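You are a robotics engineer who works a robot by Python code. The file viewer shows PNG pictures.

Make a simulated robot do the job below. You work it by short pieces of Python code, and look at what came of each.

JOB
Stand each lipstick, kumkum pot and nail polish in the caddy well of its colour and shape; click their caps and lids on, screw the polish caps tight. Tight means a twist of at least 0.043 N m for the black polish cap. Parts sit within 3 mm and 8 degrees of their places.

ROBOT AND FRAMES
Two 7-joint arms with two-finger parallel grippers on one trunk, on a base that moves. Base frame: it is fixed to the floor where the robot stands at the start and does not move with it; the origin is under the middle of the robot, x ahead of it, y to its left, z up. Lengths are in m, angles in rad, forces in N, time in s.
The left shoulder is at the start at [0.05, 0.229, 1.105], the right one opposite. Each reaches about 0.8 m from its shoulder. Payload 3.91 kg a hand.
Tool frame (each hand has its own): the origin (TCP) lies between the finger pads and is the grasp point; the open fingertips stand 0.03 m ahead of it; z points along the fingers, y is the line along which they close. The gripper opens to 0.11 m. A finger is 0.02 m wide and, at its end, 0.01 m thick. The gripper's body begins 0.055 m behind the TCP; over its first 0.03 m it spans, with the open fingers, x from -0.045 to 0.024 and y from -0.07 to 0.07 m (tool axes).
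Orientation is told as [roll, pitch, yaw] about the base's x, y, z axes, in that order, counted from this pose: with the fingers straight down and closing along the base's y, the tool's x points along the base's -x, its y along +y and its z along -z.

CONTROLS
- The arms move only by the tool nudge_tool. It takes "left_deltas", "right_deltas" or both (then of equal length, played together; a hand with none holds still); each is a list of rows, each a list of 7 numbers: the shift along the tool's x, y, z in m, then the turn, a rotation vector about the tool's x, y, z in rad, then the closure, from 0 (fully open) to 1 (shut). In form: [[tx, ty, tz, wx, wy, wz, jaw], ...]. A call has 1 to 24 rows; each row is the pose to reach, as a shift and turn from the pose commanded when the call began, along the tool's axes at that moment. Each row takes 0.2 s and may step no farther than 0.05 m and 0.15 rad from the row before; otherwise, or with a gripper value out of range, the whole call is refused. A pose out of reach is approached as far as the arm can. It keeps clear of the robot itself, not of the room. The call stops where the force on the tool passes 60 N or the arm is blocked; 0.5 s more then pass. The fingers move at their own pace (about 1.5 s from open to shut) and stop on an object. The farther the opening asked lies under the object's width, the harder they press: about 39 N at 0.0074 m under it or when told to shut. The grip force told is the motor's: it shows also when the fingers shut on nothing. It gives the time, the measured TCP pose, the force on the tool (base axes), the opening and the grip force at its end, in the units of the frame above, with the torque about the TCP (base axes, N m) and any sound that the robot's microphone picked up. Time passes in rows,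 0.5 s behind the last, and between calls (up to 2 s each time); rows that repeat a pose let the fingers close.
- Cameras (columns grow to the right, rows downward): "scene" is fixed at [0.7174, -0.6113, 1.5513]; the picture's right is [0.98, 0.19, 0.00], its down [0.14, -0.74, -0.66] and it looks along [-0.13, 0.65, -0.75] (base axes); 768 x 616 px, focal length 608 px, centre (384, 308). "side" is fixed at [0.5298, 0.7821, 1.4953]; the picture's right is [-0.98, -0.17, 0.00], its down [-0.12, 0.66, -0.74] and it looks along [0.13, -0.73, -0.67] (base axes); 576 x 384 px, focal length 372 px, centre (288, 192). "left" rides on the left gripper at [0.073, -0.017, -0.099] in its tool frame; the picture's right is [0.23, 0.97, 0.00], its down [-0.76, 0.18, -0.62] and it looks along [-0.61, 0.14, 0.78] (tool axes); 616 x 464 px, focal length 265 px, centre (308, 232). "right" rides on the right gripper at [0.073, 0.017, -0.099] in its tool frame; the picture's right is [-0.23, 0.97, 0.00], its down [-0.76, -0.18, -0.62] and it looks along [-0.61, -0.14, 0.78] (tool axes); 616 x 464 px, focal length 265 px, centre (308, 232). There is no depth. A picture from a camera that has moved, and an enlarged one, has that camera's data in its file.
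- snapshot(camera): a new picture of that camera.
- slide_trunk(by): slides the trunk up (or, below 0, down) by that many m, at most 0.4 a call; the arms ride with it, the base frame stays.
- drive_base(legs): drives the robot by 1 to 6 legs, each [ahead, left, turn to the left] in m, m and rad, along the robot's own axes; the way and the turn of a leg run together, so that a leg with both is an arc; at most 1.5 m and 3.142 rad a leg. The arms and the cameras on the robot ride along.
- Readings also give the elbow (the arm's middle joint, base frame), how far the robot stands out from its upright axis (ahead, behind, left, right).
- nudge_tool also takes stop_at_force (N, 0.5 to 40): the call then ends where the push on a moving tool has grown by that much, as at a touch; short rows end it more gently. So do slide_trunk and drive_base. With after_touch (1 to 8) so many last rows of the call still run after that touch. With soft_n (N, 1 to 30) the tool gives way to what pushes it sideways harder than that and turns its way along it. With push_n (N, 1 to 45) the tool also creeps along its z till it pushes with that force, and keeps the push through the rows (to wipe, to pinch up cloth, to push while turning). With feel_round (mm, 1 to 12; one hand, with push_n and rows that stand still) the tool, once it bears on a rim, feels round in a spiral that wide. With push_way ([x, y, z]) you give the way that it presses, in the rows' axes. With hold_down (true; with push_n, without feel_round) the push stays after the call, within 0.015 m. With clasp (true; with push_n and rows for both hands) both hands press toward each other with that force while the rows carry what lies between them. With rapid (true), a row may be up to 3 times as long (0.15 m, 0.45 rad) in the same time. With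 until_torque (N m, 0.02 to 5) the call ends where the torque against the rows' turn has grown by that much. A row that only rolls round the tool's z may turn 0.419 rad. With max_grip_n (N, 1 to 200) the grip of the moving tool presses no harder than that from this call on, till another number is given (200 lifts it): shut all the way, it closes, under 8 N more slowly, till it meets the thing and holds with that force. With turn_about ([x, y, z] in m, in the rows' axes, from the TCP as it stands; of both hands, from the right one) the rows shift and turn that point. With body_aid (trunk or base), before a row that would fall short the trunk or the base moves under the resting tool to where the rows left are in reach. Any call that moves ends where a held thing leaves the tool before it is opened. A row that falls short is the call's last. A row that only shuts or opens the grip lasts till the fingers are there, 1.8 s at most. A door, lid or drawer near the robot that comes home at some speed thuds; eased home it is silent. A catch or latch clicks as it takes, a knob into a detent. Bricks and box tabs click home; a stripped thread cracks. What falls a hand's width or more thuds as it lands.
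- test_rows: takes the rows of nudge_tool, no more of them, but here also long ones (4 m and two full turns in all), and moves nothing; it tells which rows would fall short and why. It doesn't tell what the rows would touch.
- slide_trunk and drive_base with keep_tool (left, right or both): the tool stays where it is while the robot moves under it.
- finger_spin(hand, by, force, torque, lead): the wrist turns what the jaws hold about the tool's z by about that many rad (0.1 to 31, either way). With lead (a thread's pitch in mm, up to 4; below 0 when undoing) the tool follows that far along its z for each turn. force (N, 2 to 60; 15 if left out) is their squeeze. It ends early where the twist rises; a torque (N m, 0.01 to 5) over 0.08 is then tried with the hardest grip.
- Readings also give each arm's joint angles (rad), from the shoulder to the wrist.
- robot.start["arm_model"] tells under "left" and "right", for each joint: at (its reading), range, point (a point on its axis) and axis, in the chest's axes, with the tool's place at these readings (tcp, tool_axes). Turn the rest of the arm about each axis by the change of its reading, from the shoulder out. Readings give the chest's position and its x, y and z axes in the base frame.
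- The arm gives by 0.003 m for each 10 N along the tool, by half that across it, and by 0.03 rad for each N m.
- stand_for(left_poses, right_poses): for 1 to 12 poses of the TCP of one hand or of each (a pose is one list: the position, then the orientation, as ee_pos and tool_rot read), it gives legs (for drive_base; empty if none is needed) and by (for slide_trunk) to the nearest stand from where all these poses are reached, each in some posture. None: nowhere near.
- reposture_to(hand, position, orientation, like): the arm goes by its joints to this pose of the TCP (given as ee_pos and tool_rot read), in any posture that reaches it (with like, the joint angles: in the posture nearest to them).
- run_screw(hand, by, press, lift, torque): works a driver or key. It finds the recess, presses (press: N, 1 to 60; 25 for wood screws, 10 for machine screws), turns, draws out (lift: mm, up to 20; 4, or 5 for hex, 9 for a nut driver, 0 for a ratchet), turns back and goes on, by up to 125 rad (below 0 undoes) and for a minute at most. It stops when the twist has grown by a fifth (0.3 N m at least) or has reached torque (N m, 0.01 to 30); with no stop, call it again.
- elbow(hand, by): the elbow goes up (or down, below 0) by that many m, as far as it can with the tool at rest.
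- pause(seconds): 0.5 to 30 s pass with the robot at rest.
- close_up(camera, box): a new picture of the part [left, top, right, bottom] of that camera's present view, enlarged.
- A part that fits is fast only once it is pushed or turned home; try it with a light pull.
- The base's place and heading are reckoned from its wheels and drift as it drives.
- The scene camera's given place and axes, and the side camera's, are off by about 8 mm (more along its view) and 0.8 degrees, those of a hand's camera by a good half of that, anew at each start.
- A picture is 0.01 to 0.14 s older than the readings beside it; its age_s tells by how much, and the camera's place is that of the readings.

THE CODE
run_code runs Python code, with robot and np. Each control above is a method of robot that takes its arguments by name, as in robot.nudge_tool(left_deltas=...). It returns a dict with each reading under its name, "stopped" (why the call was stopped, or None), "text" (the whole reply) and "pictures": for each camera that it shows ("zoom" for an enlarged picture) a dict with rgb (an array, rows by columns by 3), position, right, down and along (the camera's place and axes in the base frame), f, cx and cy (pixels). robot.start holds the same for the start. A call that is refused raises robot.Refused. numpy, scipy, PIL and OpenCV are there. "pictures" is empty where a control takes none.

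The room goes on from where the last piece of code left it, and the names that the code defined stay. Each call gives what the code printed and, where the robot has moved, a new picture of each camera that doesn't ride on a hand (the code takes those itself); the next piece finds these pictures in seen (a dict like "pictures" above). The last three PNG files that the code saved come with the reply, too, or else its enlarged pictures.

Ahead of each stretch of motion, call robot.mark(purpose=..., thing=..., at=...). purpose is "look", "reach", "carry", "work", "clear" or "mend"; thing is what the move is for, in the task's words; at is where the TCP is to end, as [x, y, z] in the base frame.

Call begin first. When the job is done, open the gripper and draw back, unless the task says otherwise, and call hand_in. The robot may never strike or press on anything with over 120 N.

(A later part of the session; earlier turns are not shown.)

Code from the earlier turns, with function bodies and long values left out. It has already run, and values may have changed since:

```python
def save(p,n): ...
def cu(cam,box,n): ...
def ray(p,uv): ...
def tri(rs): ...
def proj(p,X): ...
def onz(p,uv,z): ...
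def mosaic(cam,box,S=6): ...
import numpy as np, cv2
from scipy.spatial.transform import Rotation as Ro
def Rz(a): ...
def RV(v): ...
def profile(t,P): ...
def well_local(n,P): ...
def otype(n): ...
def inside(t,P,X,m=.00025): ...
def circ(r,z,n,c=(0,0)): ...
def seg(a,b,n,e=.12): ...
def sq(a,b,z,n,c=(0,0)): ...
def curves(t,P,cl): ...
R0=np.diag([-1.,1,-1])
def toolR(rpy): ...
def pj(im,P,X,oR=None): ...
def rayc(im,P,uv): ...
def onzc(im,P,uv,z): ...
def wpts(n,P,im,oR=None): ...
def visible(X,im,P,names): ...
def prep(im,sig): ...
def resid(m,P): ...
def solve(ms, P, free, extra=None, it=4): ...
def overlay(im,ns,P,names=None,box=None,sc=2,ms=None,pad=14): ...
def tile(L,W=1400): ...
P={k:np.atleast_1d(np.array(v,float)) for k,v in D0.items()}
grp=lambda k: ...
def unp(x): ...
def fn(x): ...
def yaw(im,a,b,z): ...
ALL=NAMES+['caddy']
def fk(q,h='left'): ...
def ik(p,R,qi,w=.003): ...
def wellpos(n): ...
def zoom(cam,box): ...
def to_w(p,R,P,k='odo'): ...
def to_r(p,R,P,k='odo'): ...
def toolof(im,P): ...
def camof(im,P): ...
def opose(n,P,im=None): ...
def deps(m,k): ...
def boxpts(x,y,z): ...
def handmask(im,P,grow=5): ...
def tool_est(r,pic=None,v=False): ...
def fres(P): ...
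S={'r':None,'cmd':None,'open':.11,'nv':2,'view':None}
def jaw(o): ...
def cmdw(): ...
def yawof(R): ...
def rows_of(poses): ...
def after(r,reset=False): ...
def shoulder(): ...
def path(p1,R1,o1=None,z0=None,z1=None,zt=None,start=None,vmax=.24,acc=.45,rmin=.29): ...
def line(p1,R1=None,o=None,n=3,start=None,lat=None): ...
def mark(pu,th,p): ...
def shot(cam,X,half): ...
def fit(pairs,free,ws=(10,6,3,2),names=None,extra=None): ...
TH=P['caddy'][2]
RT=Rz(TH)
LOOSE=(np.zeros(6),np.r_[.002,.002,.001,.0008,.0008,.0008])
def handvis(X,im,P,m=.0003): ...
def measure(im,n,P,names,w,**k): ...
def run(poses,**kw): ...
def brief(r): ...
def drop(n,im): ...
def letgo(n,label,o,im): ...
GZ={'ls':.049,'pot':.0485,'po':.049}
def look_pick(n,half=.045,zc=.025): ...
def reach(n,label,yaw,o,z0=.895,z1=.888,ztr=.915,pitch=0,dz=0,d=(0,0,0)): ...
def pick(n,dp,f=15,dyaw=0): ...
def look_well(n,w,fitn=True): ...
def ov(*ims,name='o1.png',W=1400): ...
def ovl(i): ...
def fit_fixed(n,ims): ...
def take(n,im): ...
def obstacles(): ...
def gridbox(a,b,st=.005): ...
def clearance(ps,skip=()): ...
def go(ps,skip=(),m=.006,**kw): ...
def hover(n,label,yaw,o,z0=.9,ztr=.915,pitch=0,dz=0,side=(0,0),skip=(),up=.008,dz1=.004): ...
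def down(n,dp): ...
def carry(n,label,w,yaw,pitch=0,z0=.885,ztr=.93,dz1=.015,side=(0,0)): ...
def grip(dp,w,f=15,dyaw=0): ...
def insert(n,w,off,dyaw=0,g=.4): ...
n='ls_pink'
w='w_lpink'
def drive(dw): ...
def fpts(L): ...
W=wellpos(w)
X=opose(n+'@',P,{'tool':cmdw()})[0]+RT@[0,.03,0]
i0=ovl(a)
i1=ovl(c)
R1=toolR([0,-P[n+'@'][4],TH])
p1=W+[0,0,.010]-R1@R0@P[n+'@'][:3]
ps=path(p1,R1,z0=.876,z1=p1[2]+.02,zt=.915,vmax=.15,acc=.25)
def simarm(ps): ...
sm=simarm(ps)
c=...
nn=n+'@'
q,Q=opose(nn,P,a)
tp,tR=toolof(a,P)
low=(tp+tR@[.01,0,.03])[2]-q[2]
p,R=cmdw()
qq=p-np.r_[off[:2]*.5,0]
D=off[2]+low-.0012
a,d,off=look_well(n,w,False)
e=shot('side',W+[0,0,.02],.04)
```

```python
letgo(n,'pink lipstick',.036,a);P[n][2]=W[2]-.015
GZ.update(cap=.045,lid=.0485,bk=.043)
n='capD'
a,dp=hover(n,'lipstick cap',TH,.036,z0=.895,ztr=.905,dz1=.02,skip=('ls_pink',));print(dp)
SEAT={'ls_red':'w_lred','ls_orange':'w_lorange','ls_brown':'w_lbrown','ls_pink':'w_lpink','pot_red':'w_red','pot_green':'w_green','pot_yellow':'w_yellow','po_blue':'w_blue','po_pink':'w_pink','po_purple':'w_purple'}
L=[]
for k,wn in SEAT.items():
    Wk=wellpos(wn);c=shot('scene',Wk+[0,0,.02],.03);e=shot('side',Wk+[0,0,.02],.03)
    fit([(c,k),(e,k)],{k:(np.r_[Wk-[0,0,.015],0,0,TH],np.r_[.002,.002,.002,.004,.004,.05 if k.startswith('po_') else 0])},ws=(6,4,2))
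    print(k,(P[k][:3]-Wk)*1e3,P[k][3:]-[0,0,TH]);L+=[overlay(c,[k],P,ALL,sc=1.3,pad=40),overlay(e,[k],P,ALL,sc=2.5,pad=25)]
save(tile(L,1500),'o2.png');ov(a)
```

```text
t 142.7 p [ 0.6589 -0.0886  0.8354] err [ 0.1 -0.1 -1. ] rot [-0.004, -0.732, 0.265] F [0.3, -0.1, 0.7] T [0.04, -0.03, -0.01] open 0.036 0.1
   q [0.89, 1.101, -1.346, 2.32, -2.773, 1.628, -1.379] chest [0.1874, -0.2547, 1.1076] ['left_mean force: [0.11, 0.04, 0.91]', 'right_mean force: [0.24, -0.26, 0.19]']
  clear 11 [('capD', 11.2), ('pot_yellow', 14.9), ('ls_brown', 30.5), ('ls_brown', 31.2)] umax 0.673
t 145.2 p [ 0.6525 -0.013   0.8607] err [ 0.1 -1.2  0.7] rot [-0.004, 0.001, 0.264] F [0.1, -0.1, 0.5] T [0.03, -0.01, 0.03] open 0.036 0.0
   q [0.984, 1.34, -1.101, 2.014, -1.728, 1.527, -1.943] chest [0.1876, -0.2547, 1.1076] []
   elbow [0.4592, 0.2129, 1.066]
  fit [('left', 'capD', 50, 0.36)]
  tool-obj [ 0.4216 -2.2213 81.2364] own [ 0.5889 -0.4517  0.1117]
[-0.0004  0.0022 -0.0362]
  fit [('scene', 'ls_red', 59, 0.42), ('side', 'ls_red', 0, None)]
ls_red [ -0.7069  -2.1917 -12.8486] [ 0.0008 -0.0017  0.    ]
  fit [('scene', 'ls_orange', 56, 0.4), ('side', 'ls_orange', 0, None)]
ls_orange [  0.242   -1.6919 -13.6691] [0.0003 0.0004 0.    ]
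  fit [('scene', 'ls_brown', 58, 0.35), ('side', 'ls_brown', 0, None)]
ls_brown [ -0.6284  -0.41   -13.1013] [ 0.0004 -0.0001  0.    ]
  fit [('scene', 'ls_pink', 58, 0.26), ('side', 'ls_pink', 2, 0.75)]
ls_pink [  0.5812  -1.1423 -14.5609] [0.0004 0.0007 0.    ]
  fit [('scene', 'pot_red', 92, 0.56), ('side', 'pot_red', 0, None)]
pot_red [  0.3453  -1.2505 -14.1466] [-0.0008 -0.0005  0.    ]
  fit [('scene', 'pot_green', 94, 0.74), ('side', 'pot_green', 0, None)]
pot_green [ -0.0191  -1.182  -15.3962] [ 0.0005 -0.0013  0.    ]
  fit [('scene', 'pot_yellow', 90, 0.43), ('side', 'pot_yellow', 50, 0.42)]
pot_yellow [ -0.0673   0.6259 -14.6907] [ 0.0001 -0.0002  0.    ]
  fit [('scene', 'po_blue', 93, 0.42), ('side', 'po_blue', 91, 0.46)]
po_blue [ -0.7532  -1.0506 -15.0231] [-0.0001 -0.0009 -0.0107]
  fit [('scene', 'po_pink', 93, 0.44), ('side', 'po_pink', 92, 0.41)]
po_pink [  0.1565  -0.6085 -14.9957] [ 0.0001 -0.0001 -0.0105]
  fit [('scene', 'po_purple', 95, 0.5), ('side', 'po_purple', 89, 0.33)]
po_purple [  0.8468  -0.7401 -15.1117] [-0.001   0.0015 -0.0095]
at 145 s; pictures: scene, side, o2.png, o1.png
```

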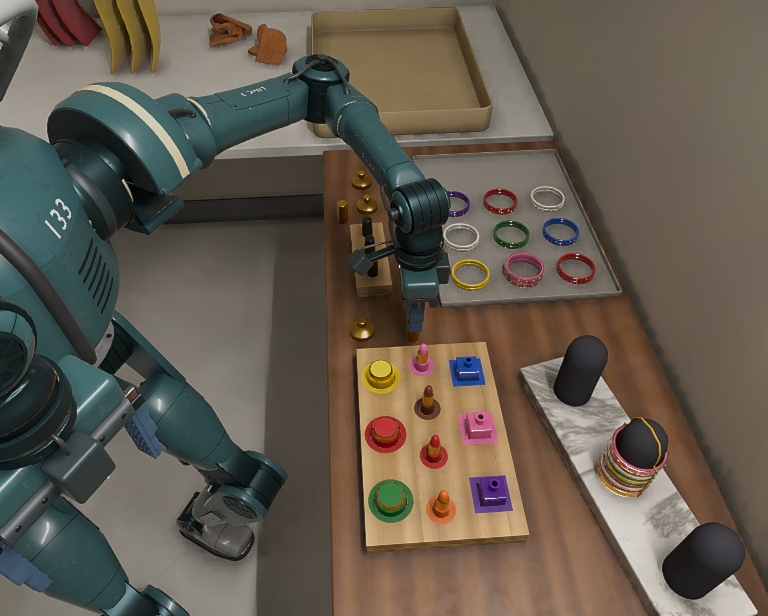

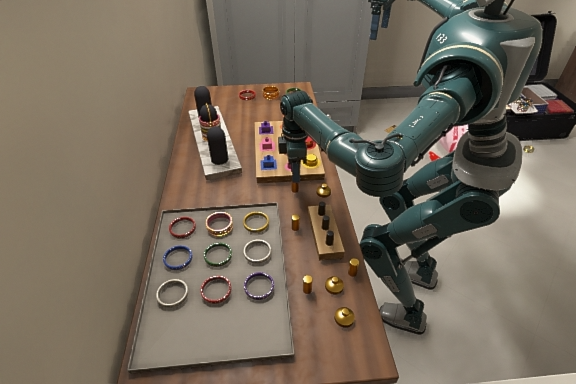

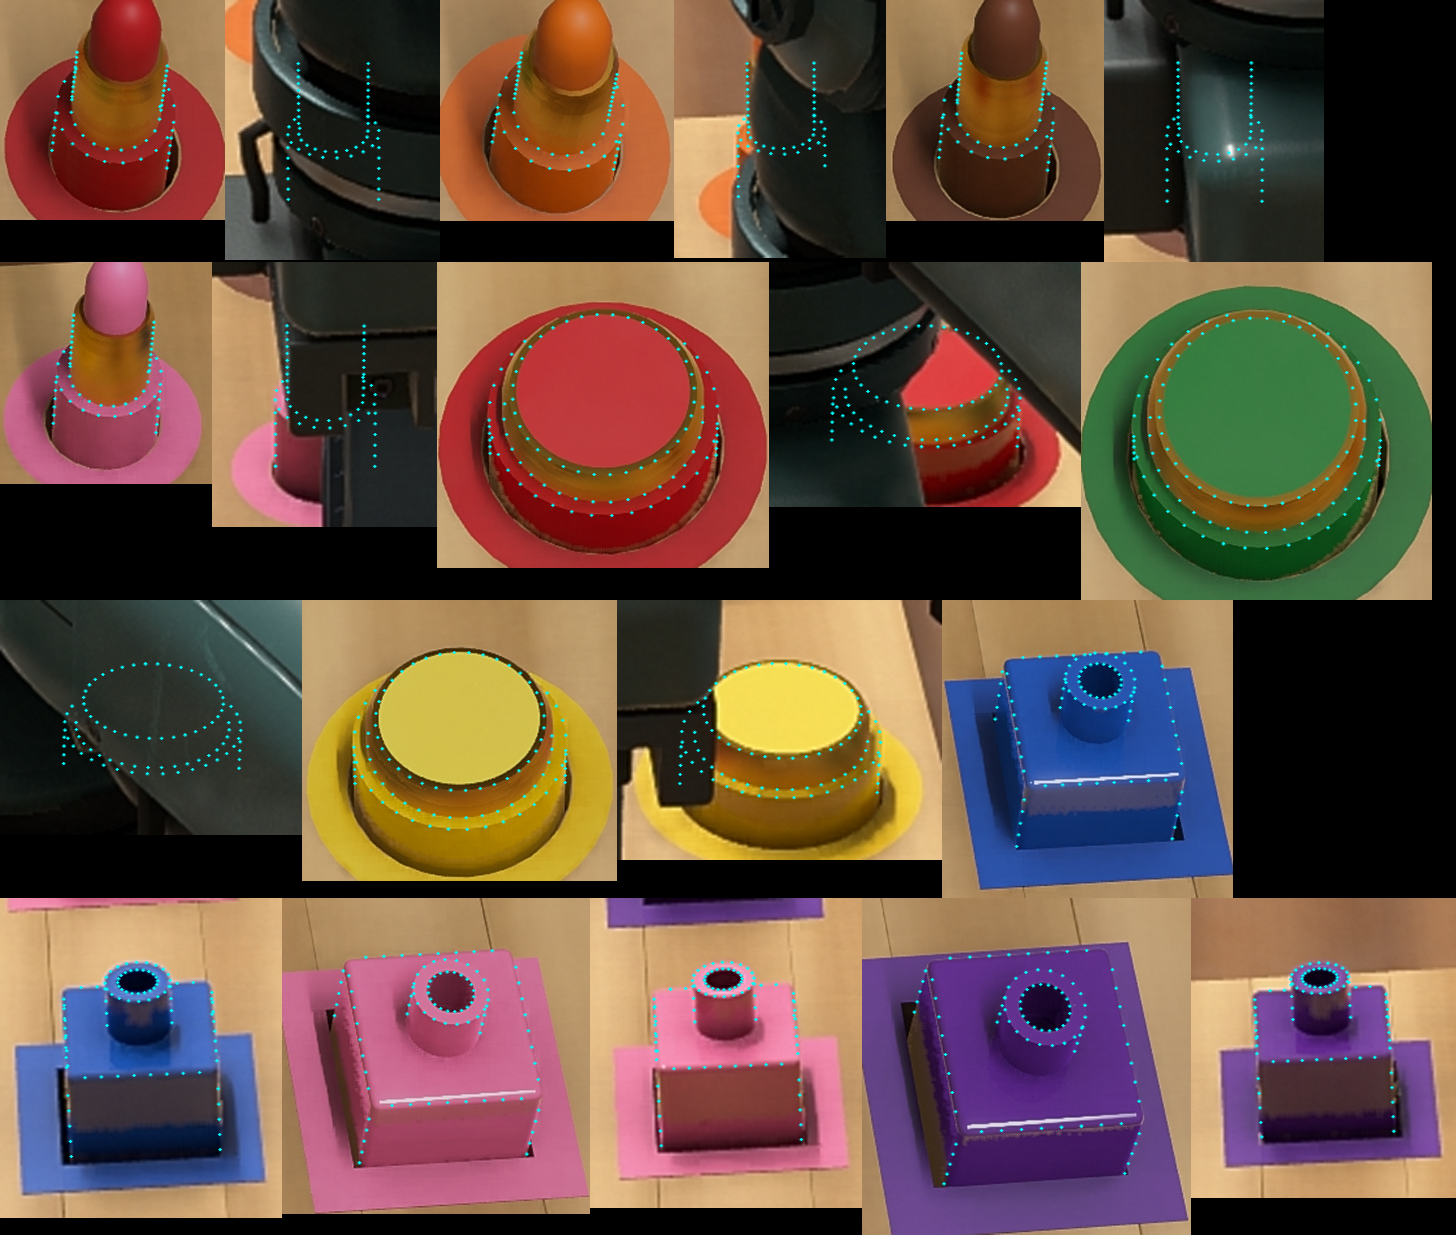

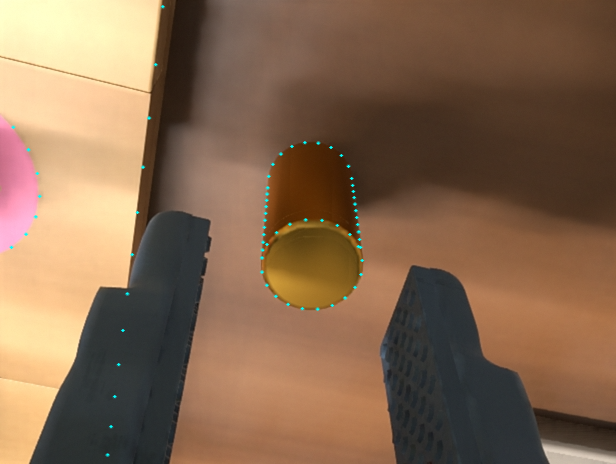

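```python
def refit_seat(k,cams=('scene',)):
    Wk=wellpos(SEAT[k]);ims=[shot(cm,Wk+[0,0,.02],.03) for cm in cams]
    P[k][2]=Wk[2]-.015;P[k][3:5]=0
    fit([(i,k) for i in ims],{k:(np.r_[Wk-[0,0,.015],0,0,TH],np.r_[.002,.002,0,0,0,.05 if k.startswith('po_') else 0])},ws=(7,4,2));print(k,(P[k][:3]-Wk)*1e3)
for k in list(SEAT)[:7]:refit_seat(k)
a,dp=down(n,dp)
a=pick(n,dp,f=30);i0=ovl(a)
SH={'ls':float(P['ls_h'][0]),'pot':float(P['pot_h'][0]),'po':float(P['po_h'][0])}
def seatpt(k):return P[k][:3]+[0,0,SH[otype(k)]]
def look_on(n,k,fitn=True,fitk=False,side=True):
    X=seatpt(k);nn=n+'@';q0=opose(nn,P,{'tool':cmdw()})[0]
    a=shot('left',(X+q0)/2+[0,0,.005],.035);d=shot('left',wellpos(SEAT[k])+RT@[-.01,0,0],.09)
    fr={a['own']:LOOSE}
    if fitn:fr[nn]=(P[nn].copy(),np.r_[.0005,.0005,.0002,.004,.004,0])
    fit([(a,'caddy'),(d,'caddy')]+[(a,nn)]*fitn+[(a,k)]*fitk,fr,ws=(7,4,2))
    p,Q=opose(nn,P,a);off=p-X;print('  obj-seat',off*1e3,'uv',(off@RT)[:2]*1e3,'axis',Q[:,2],'own',P[a['own']][:3]*1e3,'held',P[nn],'tool-cmd',(toolof(a,P)[0]-cmdw()[0])*1e3)
    e=shot('side',(X+q0)/2,.03) if side else None
    return a,d,e,off
def carry_on(n,label,k,h,yaw,z0,ztr,dz1=.006,side=(0,0)):
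    R1=toolR([0,0,yaw]);p1=seatpt(k)+[0,0,h]-R1@R0@P[n+'@'][:3]
    mark('carry',label,p1-[0,0,h]);go(path(p1,R1,z0=z0,z1=p1[2]+dz1,zt=ztr,side=side,vmax=.2,acc=.3),m=.004)
    return look_on(n,k,fitk=True)
k='ls_pink'
a,d,e,off=carry_on(n,'lipstick cap',k,.0435,TH,z0=.89,ztr=.922)
ov(i0,a,d,e)
```

```text
fit [('scene', 'ls_red', 56, 0.48)]
ls_red [ -0.7826  -1.09   -15.    ]
  fit [('scene', 'ls_orange', 54, 0.4)]
ls_orange [  0.2705  -1.1283 -15.    ]
  fit [('scene', 'ls_brown', 55, 0.4)]
ls_brown [ -0.7007   0.7568 -15.    ]
  fit [('scene', 'ls_pink', 56, 0.27)]
ls_pink [  0.5802  -0.8425 -15.    ]
  fit [('scene', 'pot_red', 91, 0.58)]
pot_red [  0.2121  -0.7623 -15.    ]
  fit [('scene', 'pot_green', 97, 0.79)]
pot_green [ -0.0836  -1.3766 -15.    ]
  fit [('scene', 'pot_yellow', 89, 0.45)]
pot_yellow [ -0.2002   0.8097 -15.    ]
t 146.4 p [ 0.6551 -0.0093  0.8245] err [3.  0.7 0.7] rot [-0.004, 0.001, 0.264] F [0.0, 0.1, -0.1] T [-0.03, 0.01, 0.01] open 0.036 0.1
   q [0.92, 1.325, -1.14, 1.977, -1.789, 1.44, -1.955] chest [0.1875, -0.2547, 1.1076] []
  fit [('left', 'capD', 50, 0.26)]
  tool-obj [ 2.1416  0.77   44.4346] own [-0.1879 -0.629   0.0062]
t 147.4 p [ 0.6518 -0.0103  0.8246] err [1.  0.1 0.8] rot [-0.004, 0.001, 0.264] F [0.3, -0.7, 0.1] T [0.0, 0.02, 0.03] open 0.0198 26.6
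   q [0.916, 1.33, -1.14, 1.986, -1.789, 1.436, -1.953] chest [0.1875, -0.2547, 1.1076] []
  fit [('left', 'capD', 24, 0.82)]
  tool-obj [-0.7747  1.1937 45.1576] own [-0.0482 -0.341   0.7332]
  held [ 0.0005  0.0001 -0.0452  0.     -0.0009  0.    ]
  clear 9 [('ls_pink', 7.5), ('ls_pink', 41.4), ('ls_brown', 48.8), ('lid3', 48.8)] umax 0.677
t 149.6 p [ 0.6791 -0.0841  0.9116] err [ 2.3  0.6 -0.5] rot [-0.004, 0.001, 0.264] F [-0.1, -1.0, -0.6] T [-0.01, 0.0, 0.02] open 0.0195 26.5
   q [1.162, 1.087, -1.086, 1.927, -1.705, 1.742, -1.806] chest [0.1875, -0.2546, 1.1078] []
   elbow [0.5217, 0.164, 1.0517]
  fit [('left', 'caddy', 31, 0.41), ('left', 'caddy', 106, 0.18), ('left', 'capD@', 27, 0.39), ('left', 'ls_pink', 52, 0.39)]
  obj-seat [ 0.2017 -0.5561 43.0389] uv [ 0.0522 -0.5893] axis [0.001  0.0046 1.    ] own [ 0.0686  0.0845 -0.1687] held [-0.0003  0.0001 -0.0452 -0.0004  0.001   0.    ] tool-cmd [ 0.9762 -0.1437 -0.4708]
at 150 s; pictures: scene, side, o1.png
```

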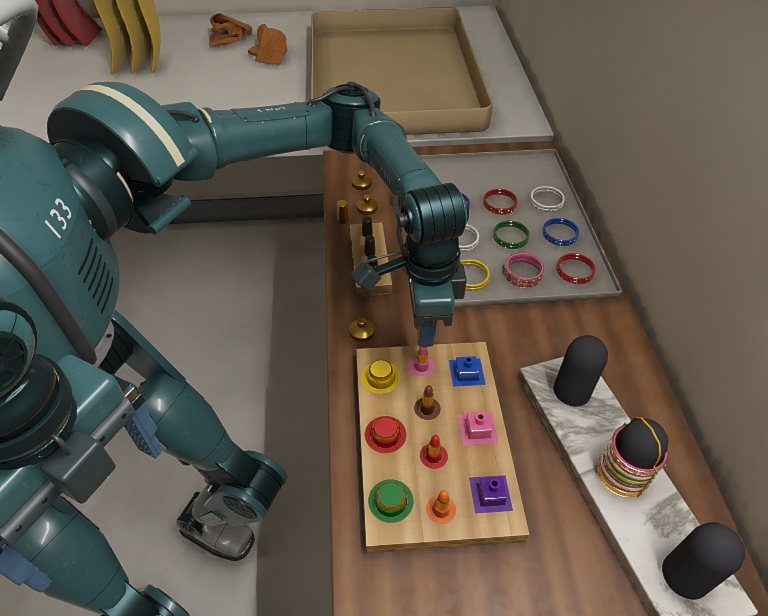

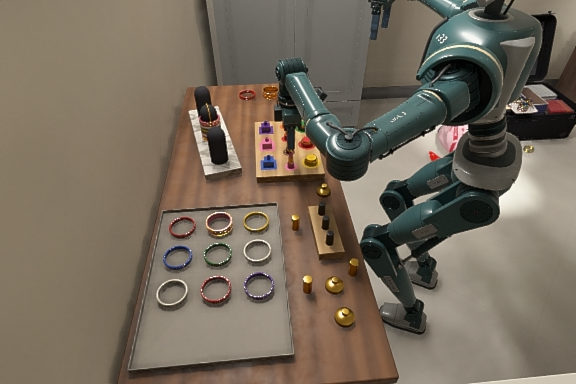

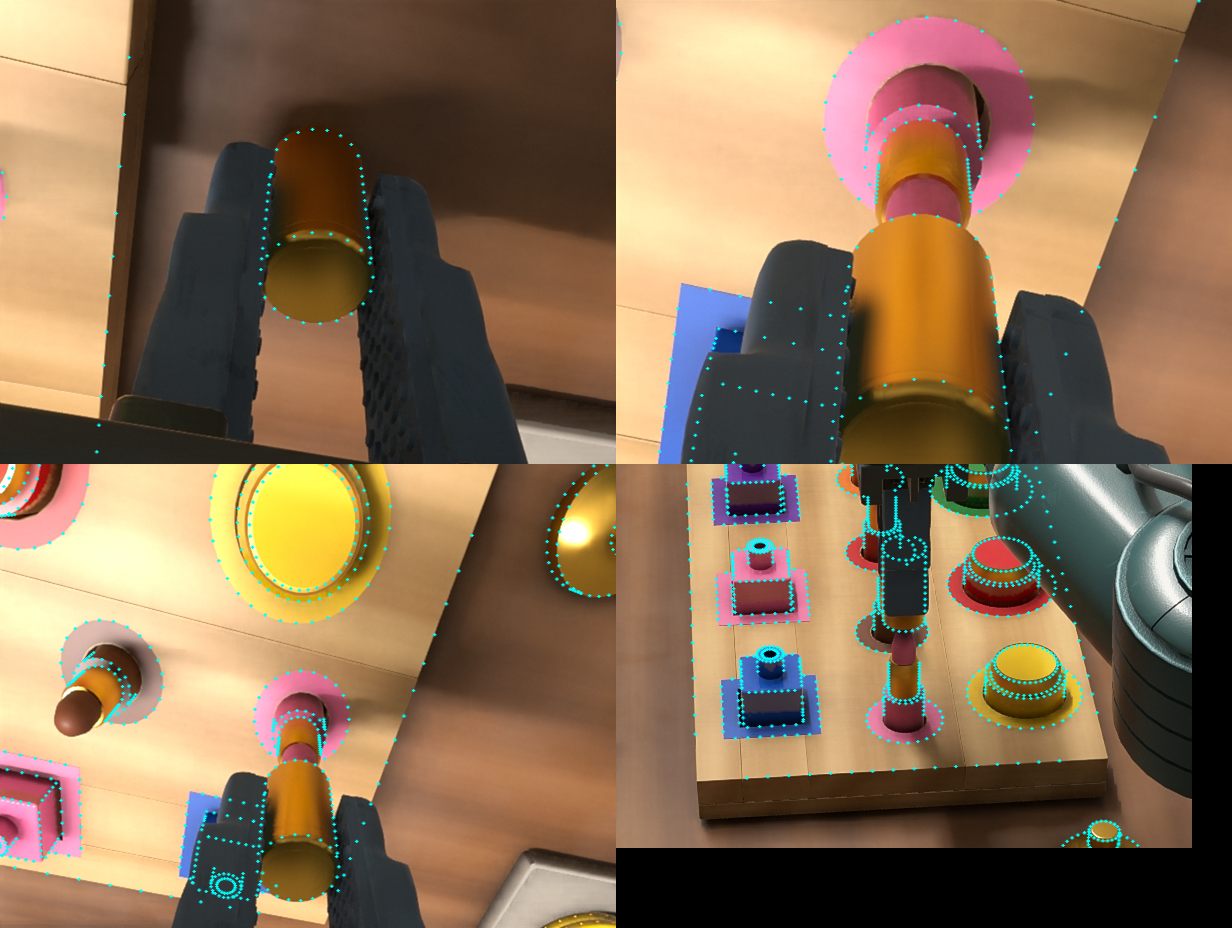

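```python
def lower(n,k,off,to=-.001,g=.5,f=4,st=.005,fitk=False):
    p,R=cmdw();q=p-np.r_[off[:2]*g,0];D=off[2]-to
    zs=np.linspace(min(.003,D/2),D,max(2,int(np.ceil(D/st))+1))
    run([(q-[0,0,z],R,0.) for z in zs],stop_at_force=f);return look_on(n,k,False,fitk)
a,d,e,off=lower(n,k,off)
ov(a,e)
```

```text
t 151.6 p [ 0.6765 -0.0858  0.8881] err [-0.2 -1.4 -0.3] rot [-0.004, 0.001, 0.264] F [0.2, 0.6, 0.5] T [0.03, 0.02, -0.02] open 0.0195 26.2
   q [1.115, 1.089, -1.107, 1.925, -1.745, 1.688, -1.812] chest [0.1875, -0.2547, 1.1077] ["stopped in row 7 (left hand): the force on the tool changed by as much as was asked; the commanded pose now lies on the row's line, as far along as the tool got"]
  fit [('left', 'caddy', 25, 0.36), ('left', 'caddy', 104, 0.16)]
  obj-seat [-0.1628 -1.3097 19.284 ] uv [-0.4935 -1.224 ] axis [0.0003 0.0041 1.    ] own [ 0.7465 -0.0771  0.1602] held [-0.0003  0.0001 -0.0452 -0.0004  0.001   0.    ] tool-cmd [ 0.6793 -1.2013 -0.5403]
at 152 s; pictures: scene, side, o1.png
```

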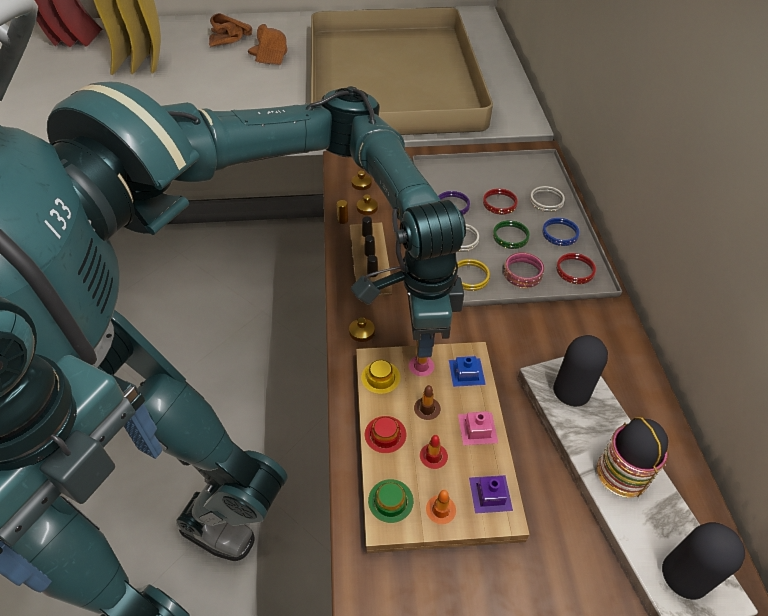

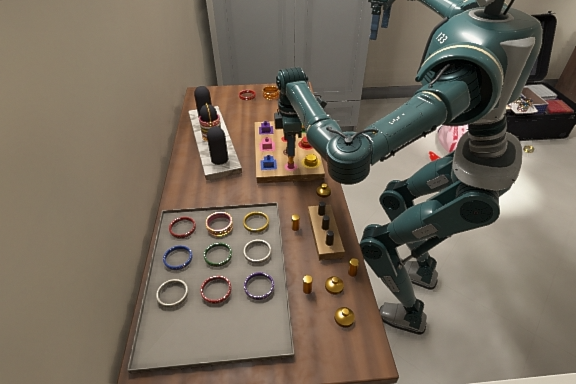

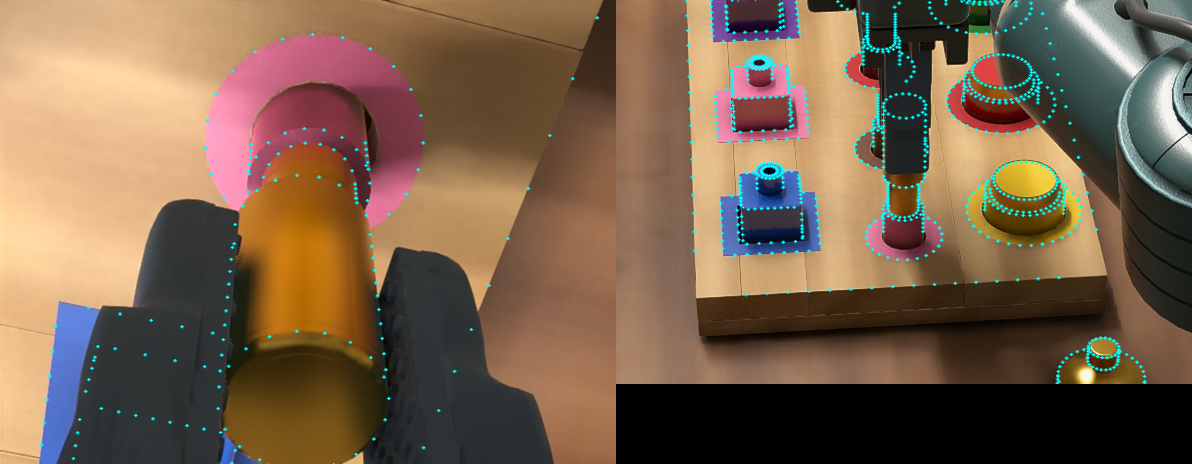

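```python
def lower(n,k,off,to=-.001,g=.5,f=4,st=.005,fitk=False,first=.003):
    p,R=cmdw();q=p-np.r_[off[:2]*g,0];D=off[2]-to
    zs=np.linspace(min(first,D/2),D,max(2,int(np.ceil(D/st))+1))
    run([(q-[0,0,z],R,0.) for z in zs],stop_at_force=f);return look_on(n,k,False,fitk)
a,d,e,off=lower(n,k,off,g=.9,first=0.,f=6,st=.004)
ov(a,e)
```

```text
t 153.3 p [ 0.6776 -0.0839  0.8686] err [ 0.8 -0.7  0.4] rot [-0.004, -0.001, 0.264] F [-0.4, 0.5, 2.2] T [0.01, 0.01, 0.01] open 0.0195 25.6
   q [1.08, 1.091, -1.124, 1.916, -1.775, 1.646, -1.82] chest [0.1874, -0.2547, 1.1078] []
  fit [('left', 'caddy', 24, 0.32), ('left', 'caddy', 100, 0.15)]
  obj-seat [0.091  0.2277 0.8822] uv [0.1464 0.1967] axis [-0.001  0.004  1.   ] own [0.385  0.1799 0.7411] held [-0.0003  0.0001 -0.0452 -0.0004  0.001   0.    ] tool-cmd [ 0.7277 -0.8483  1.3422]
at 153 s; pictures: scene, side, o1.png
```

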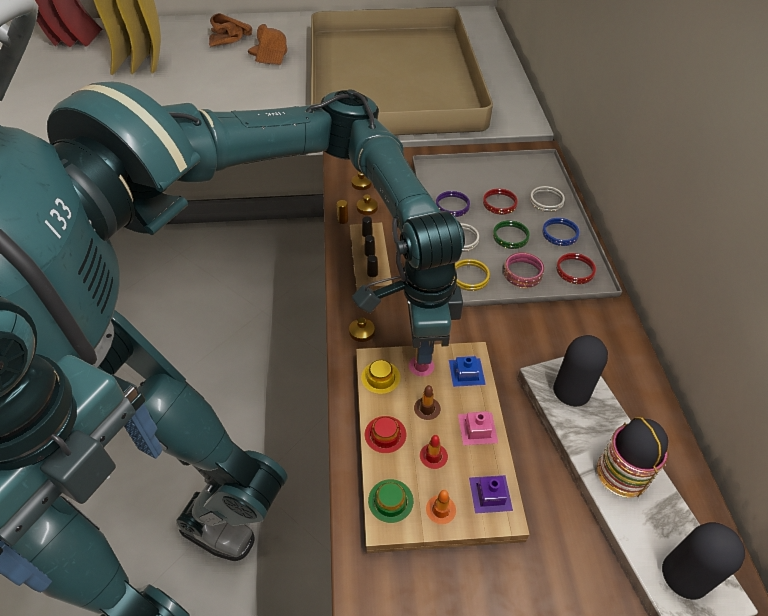

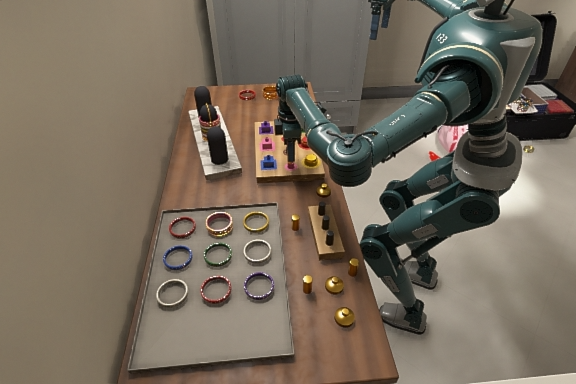

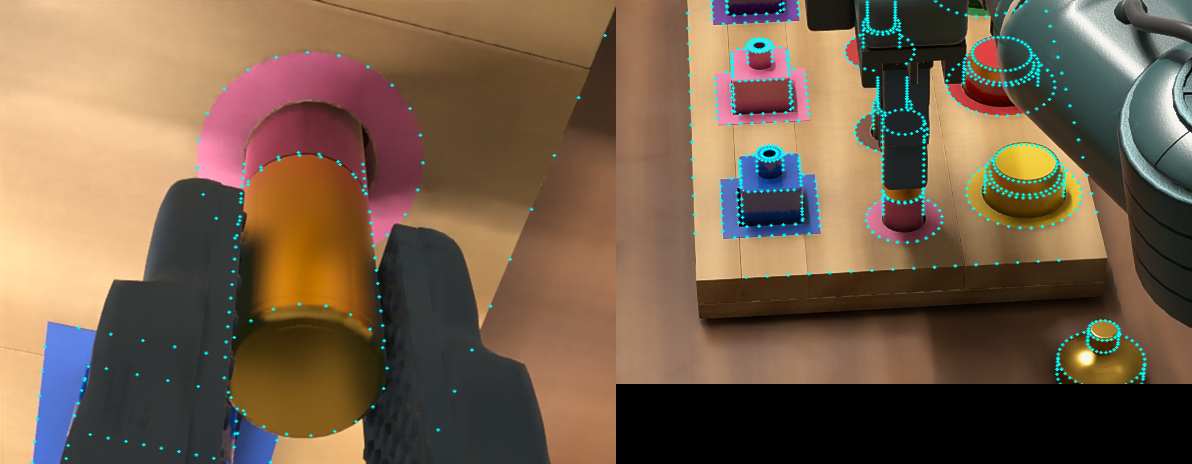

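```python
p,R=cmdw()
r=run([(p-[0,0,z],R,0.) for z in(.0015,.003,.0045,.006)],stop_at_force=15);print(r['text'])
a,d,e,off=look_on(n,k,False);ov(a,e)
```

```text
t 154.4 p [ 0.6765 -0.0833  0.8667] err [-0.3 -0.1  4.5] rot [-0.004, -0.003, 0.263] F [-1.7, 2.0, 14.4] T [0.09, 0.14, -0.01] open 0.0195 26.3
   q [1.077, 1.089, -1.126, 1.915, -1.78, 1.642, -1.822] chest [0.1881, -0.2542, 1.107] ['heard: snap']
clock: 154.4
left_ee_pos: [0.6793, -0.0864, 0.8668]
left_tool_rot: [-0.004, -0.003, 0.263]
left_ft_force: [-1.7, 2.0, 14.4]
left_torque: [0.09, 0.14, -0.01]
left_opening: 0.0195
left_grasp_force: 26.3
left_joint angles: [1.077, 1.089, -1.126, 1.915, -1.78, 1.642, -1.822]
left_elbow: [0.5172, 0.164, 1.0412]
right_ee_pos: [0.4639, -0.4711, 1.1071]
right_tool_rot: [0.0, -0.002, -0.289]
right_ft_force: [0.3, 0.5, 0.0]
right_torque: [0.0, -0.01, 0.01]
right_opening: 0.11
right_grasp_force: 0.0
right_joint angles: [1.747, 0.628, -1.087, 2.051, -1.14, 2.007, -1.587]
right_elbow: [0.3671, -0.7212, 1.1645]
left joints allow a turn about the tool's z of: [1.047, -4.887]
trunk travel left (down, up): [-0.327, 0.176]
robot x, y, heading: [0.1848, -0.2534, -0.293]
stands out: [0.473, 0.295, 0.564, 0.466]
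chest position: [0.1881, -0.2542, 1.107]
chest axes: [[0.9585, -0.2851, 0.0012], [0.2851, 0.9585, 0.0007], [-0.0014, -0.0003, 1.0]]
heard: snap
  fit [('left', 'caddy', 23, 0.23), ('left', 'caddy', 100, 0.17)]
  obj-seat [ 0.0302  0.0504 -0.2646] uv [0.0422 0.041 ] axis [-0.0036  0.003   1.    ] own [ 0.5551 -0.6489  0.5504] held [-0.0003  0.0001 -0.0452 -0.0004  0.001   0.    ] tool-cmd [ 0.548  -1.0695  6.196 ]
at 154 s; pictures: scene, side, o1.png
```

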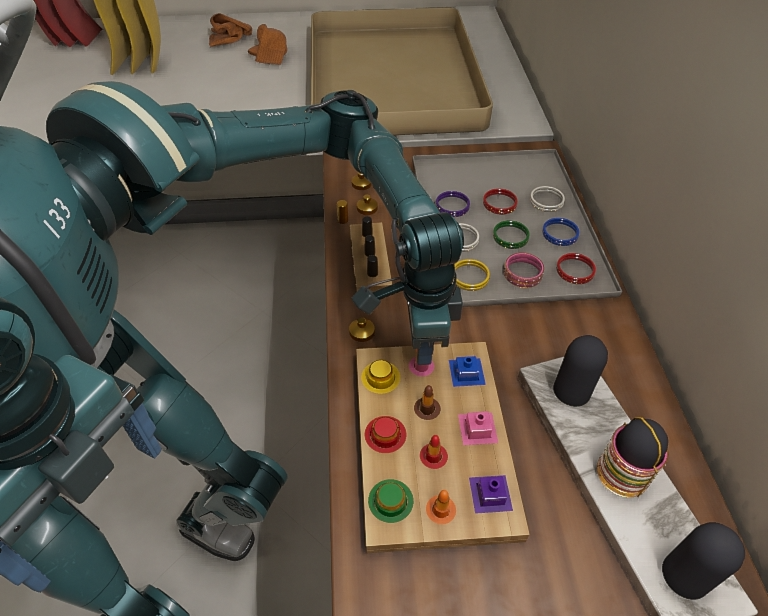

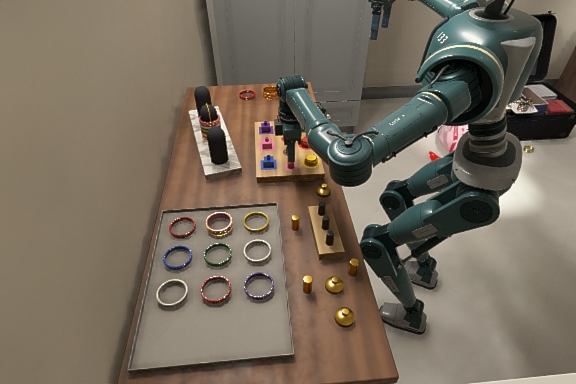

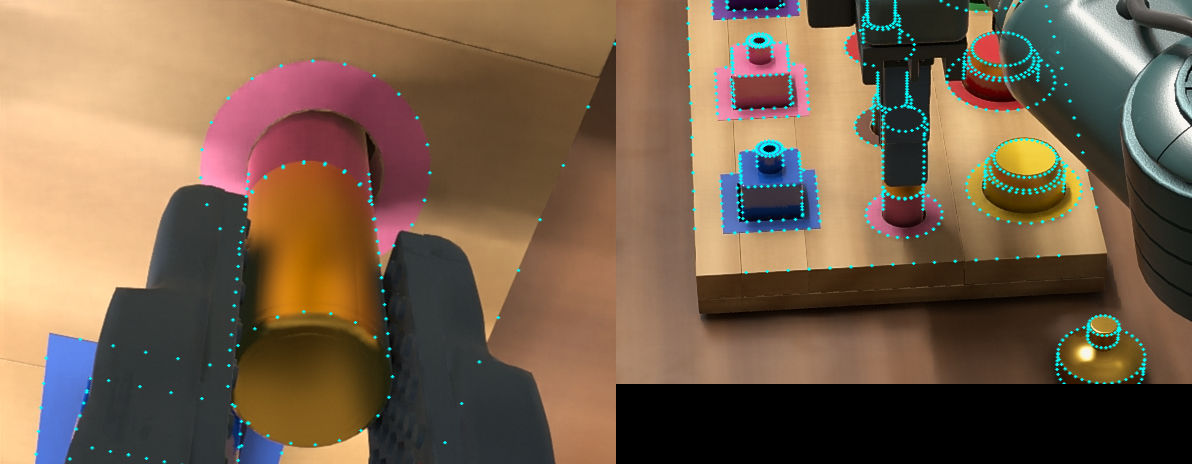

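```python
def pull(n,k,label,off):
    p,R=cmdw();tp=toolof(S['view'],P)[0];z=tp[2]-p[2];S['zseat']=tp[2]
    mark('work',label,tp+[0,0,.003]);run([(p+[0,0,z*.8],R,0.),(p+[0,0,z+.003],R,0.)]);return look_on(n,k,False)
a,d,e,off=pull(n,k,'lipstick cap',off)
save(tile([a['rgb'],e['rgb']]),'o1.png')
```

```text
t 155.2 p [ 0.677  -0.0855  0.8693] err [ 0.1 -2.3 -2.1] rot [-0.004, -0.001, 0.264] F [-0.2, 0.4, -1.0] T [0.0, 0.01, 0.0] open 0.0195 26.2
   q [1.082, 1.089, -1.122, 1.918, -1.773, 1.649, -1.82] chest [0.1886, -0.2534, 1.1068] []
  fit [('left', 'caddy', 26, 0.38), ('left', 'caddy', 100, 0.17)]
  obj-seat [0.0443 0.101  1.8938] uv [0.0687 0.0863] axis [0.0002 0.0032 1.    ] own [0.5403 0.7087 0.9004] held [-0.0003  0.0001 -0.0452 -0.0004  0.001   0.    ] tool-cmd [ 0.7346 -1.0123 -0.8424]
at 156 s; pictures: scene, side, o1.png
```

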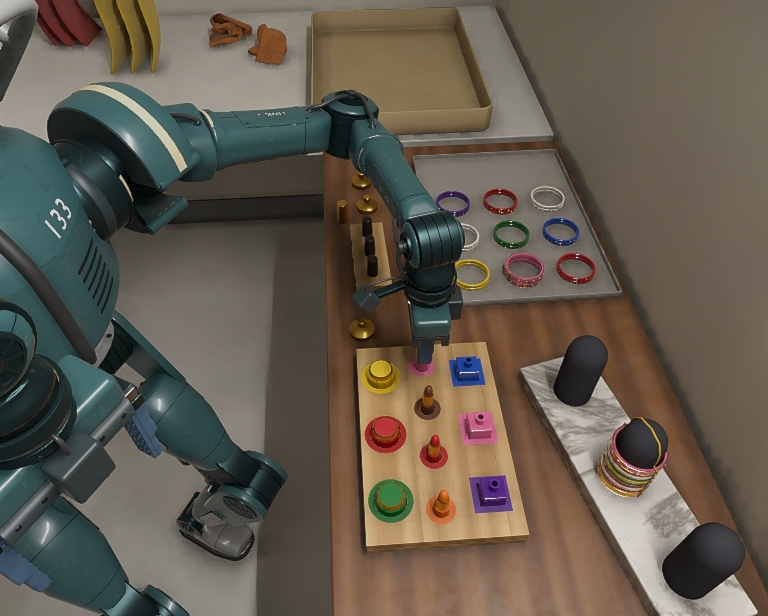

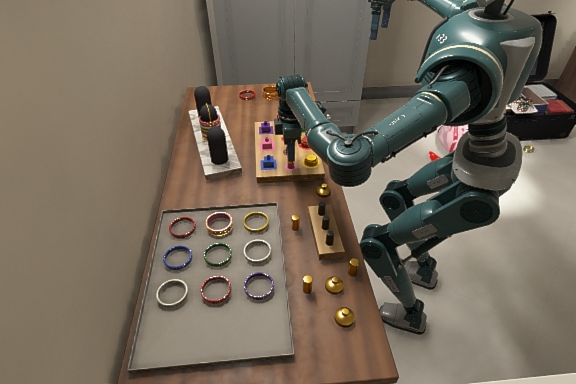

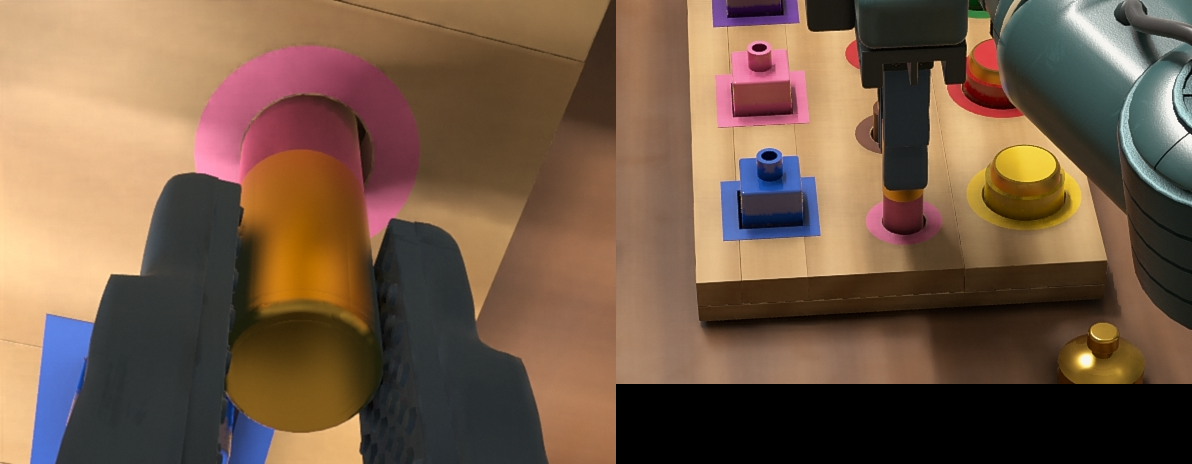

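```python
def setdown(n,k,label,o,a):
    p,R=cmdw();dz=toolof(a,P)[0][2]-S['zseat'];q=p-[0,0,dz+.0003]
    drop(n,a);P[n][:3]=seatpt(k);mark('clear',label,q);return run([(q,R,0.),(q,R,0.),(q,R,o)])
def press(n,k,label,off,g=.9,depth=.006,f=17):
    p,R=cmdw();q=p-np.r_[off[:2]*g,0];h=off[2]
    zs=np.r_[np.linspace(.0005,h-.001,max(2,int(np.ceil(h/.0045))+1)),h+np.linspace(.001,depth,3)]
    mark('work',label,p-[0,0,h]);r=run([(q-[0,0,z],R,0.) for z in zs],stop_at_force=f);S['snap']='snap' in r['text'] or 'click' in r['text']
    return look_on(n,k,False)
setdown(n,k,'lipstick cap',.036,a)
n='capC';k='ls_brown'
a,dp=hover(n,'lipstick cap',TH,.036,z0=.902,ztr=.907,dz1=.01,skip=('capD','ls_pink'));print(dp)
a,dp=down(n,dp*[.8,.8,1])
a=pick(n,dp,f=30);i0=ovl(a)
a,d,e,off=carry_on(n,'lipstick cap',k,.0435,TH,z0=.87,ztr=.932);i1=ovl(a)
assert np.linalg.norm(off[:2])<.003
a,d,e,off=lower(n,k,off,to=.0235,fitk=True);i2=ovl(a)
assert np.linalg.norm(off[:2])<.002
a,d,e,off=press(n,k,'lipstick cap',off)
ov(i0,i1,i2,a)
```

```text
t 156.4 p [ 0.6782 -0.0831  0.8669] err [ 1.4  0.1 -2. ] rot [-0.004, 0.001, 0.262] F [0.7, -0.3, -0.6] T [0.0, 0.0, -0.02] open 0.0354 0.1
   q [1.079, 1.087, -1.124, 1.911, -1.777, 1.646, -1.826] chest [0.1886, -0.2534, 1.107] ['left_mean force: [-0.02, -0.06, 0.23]', 'right_mean force: [0.45, 0.4, -0.09]']
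  clear 11 [('capC', 11.2), ('ls_brown', 31.0), ('pot_yellow', 35.7), ('po_blue', 37.4)] umax 0.686
t 158.9 p [0.6309 0.1326 0.8589] err [ 3.  -0.1 -1.1] rot [-0.004, 0.001, 0.262] F [0.4, -0.2, -0.7] T [0.03, -0.01, 0.0] open 0.0354 0.2
   q [0.904, 1.731, -1.171, 1.934, -1.566, 1.29, -2.368] chest [0.1887, -0.2533, 1.107] []
   elbow [0.3722, 0.2526, 1.1324]
  fit [('left', 'capC', 49, 0.32)]
  tool-obj [ 2.4001 -1.2699 79.8491] own [-0.0278 -0.1965  0.6661]
[-0.0024  0.0013 -0.0348]
t 160.2 p [0.627  0.1326 0.8237] err [ 0.8 -0.9 -1.5] rot [-0.004, 0.001, 0.262] F [-0.3, -0.2, -0.1] T [0.01, -0.01, 0.02] open 0.0354 0.0
   q [0.85, 1.703, -1.229, 1.913, -1.611, 1.187, -2.356] chest [0.1886, -0.2534, 1.107] []
  fit [('left', 'capC', 50, 0.24)]
  tool-obj [-0.0426 -0.7329 44.1057] own [ 0.5729 -0.5118 -0.0275]
t 161.2 p [0.6285 0.1336 0.8236] err [ 2.2 -0.4 -1.6] rot [-0.004, 0.001, 0.262] F [-1.1, -0.5, -0.5] T [0.01, 0.0, -0.02] open 0.0198 19.7
   q [0.848, 1.703, -1.229, 1.909, -1.609, 1.187, -2.361] chest [0.1886, -0.2534, 1.107] []
  fit [('left', 'capC', 28, 0.77)]
  tool-obj [-0.8968  0.9172 44.4528] own [-0.4131  0.0945  0.7038]
  held [ 0.0007  0.0001 -0.0445  0.     -0.0005  0.    ]
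  clear 15 [('ls_brown', 7.5), ('capD', 21.7), ('ls_pink', 27.4), ('ls_brown', 43.1)] umax 0.685
t 164.5 p [ 0.6944 -0.155   0.9119] err [ 0.1 -0.3  0.5] rot [-0.004, 0.001, 0.262] F [-0.5, 1.1, -0.9] T [0.04, -0.01, 0.02] open 0.0196 26.7
   q [1.244, 0.859, -1.159, 1.798, -1.742, 1.768, -1.712] chest [0.1886, -0.2534, 1.107] []
   elbow [0.5631, 0.108, 1.0454]
  fit [('left', 'caddy', 34, 0.14), ('left', 'caddy', 160, 0.16), ('left', 'capC@', 23, 0.66), ('left', 'ls_brown', 54, 0.68)]
  obj-seat [ 0.5947 -0.9248 43.9341] uv [ 0.3374 -1.0465] axis [0.0022 0.0033 1.    ] own [ 0.4204 -0.8996  0.1146] held [ 0.001   0.0006 -0.0444  0.0003  0.0017  0.    ] tool-cmd [ 0.4119 -1.3855  0.3453]
t 166.2 p [ 0.6945 -0.1536  0.8909] err [ 0.5  0.6 -0.1] rot [-0.004, 0.001, 0.262] F [0.1, -0.8, -0.1] T [0.0, 0.03, -0.04] open 0.0196 27.2
   q [1.208, 0.866, -1.176, 1.796, -1.773, 1.726, -1.723] chest [0.1886, -0.2534, 1.107] []
  fit [('left', 'caddy', 30, 0.24), ('left', 'caddy', 158, 0.17), ('left', 'ls_brown', 45, 0.79)]
  obj-seat [ 0.3497  0.5364 23.5821] uv [0.4757 0.4287] axis [0.0023 0.0039 1.    ] own [ 0.7502 -0.3279  0.943 ] held [ 0.001   0.0006 -0.0444  0.0003  0.0017  0.    ] tool-cmd [ 0.4683 -0.3597  0.4279]
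t 168.5 p [ 0.6955 -0.1545  0.8683] err [1.8 0.2 6.9] rot [-0.004, -0.005, 0.262] F [0.3, 1.6, 12.9] T [0.08, -0.01, 0.02] open 0.0196 27.2
   q [1.168, 0.86, -1.199, 1.784, -1.817, 1.677, -1.73] chest [0.1875, -0.2543, 1.1075] ['heard: snap']
  fit [('left', 'caddy', 19, 0.19), ('left', 'caddy', 139, 0.18)]
  obj-seat [ 1.3992 -0.7433  0.3269] uv [ 1.1616 -1.0775] axis [-0.0033  0.0027  1.    ] own [ 0.5702 -1.0617  0.8451] held [ 0.001   0.0006 -0.0444  0.0003  0.0017  0.    ] tool-cmd [ 1.582  -1.213   6.7487]
at 169 s; pictures: scene, side, o1.png
```

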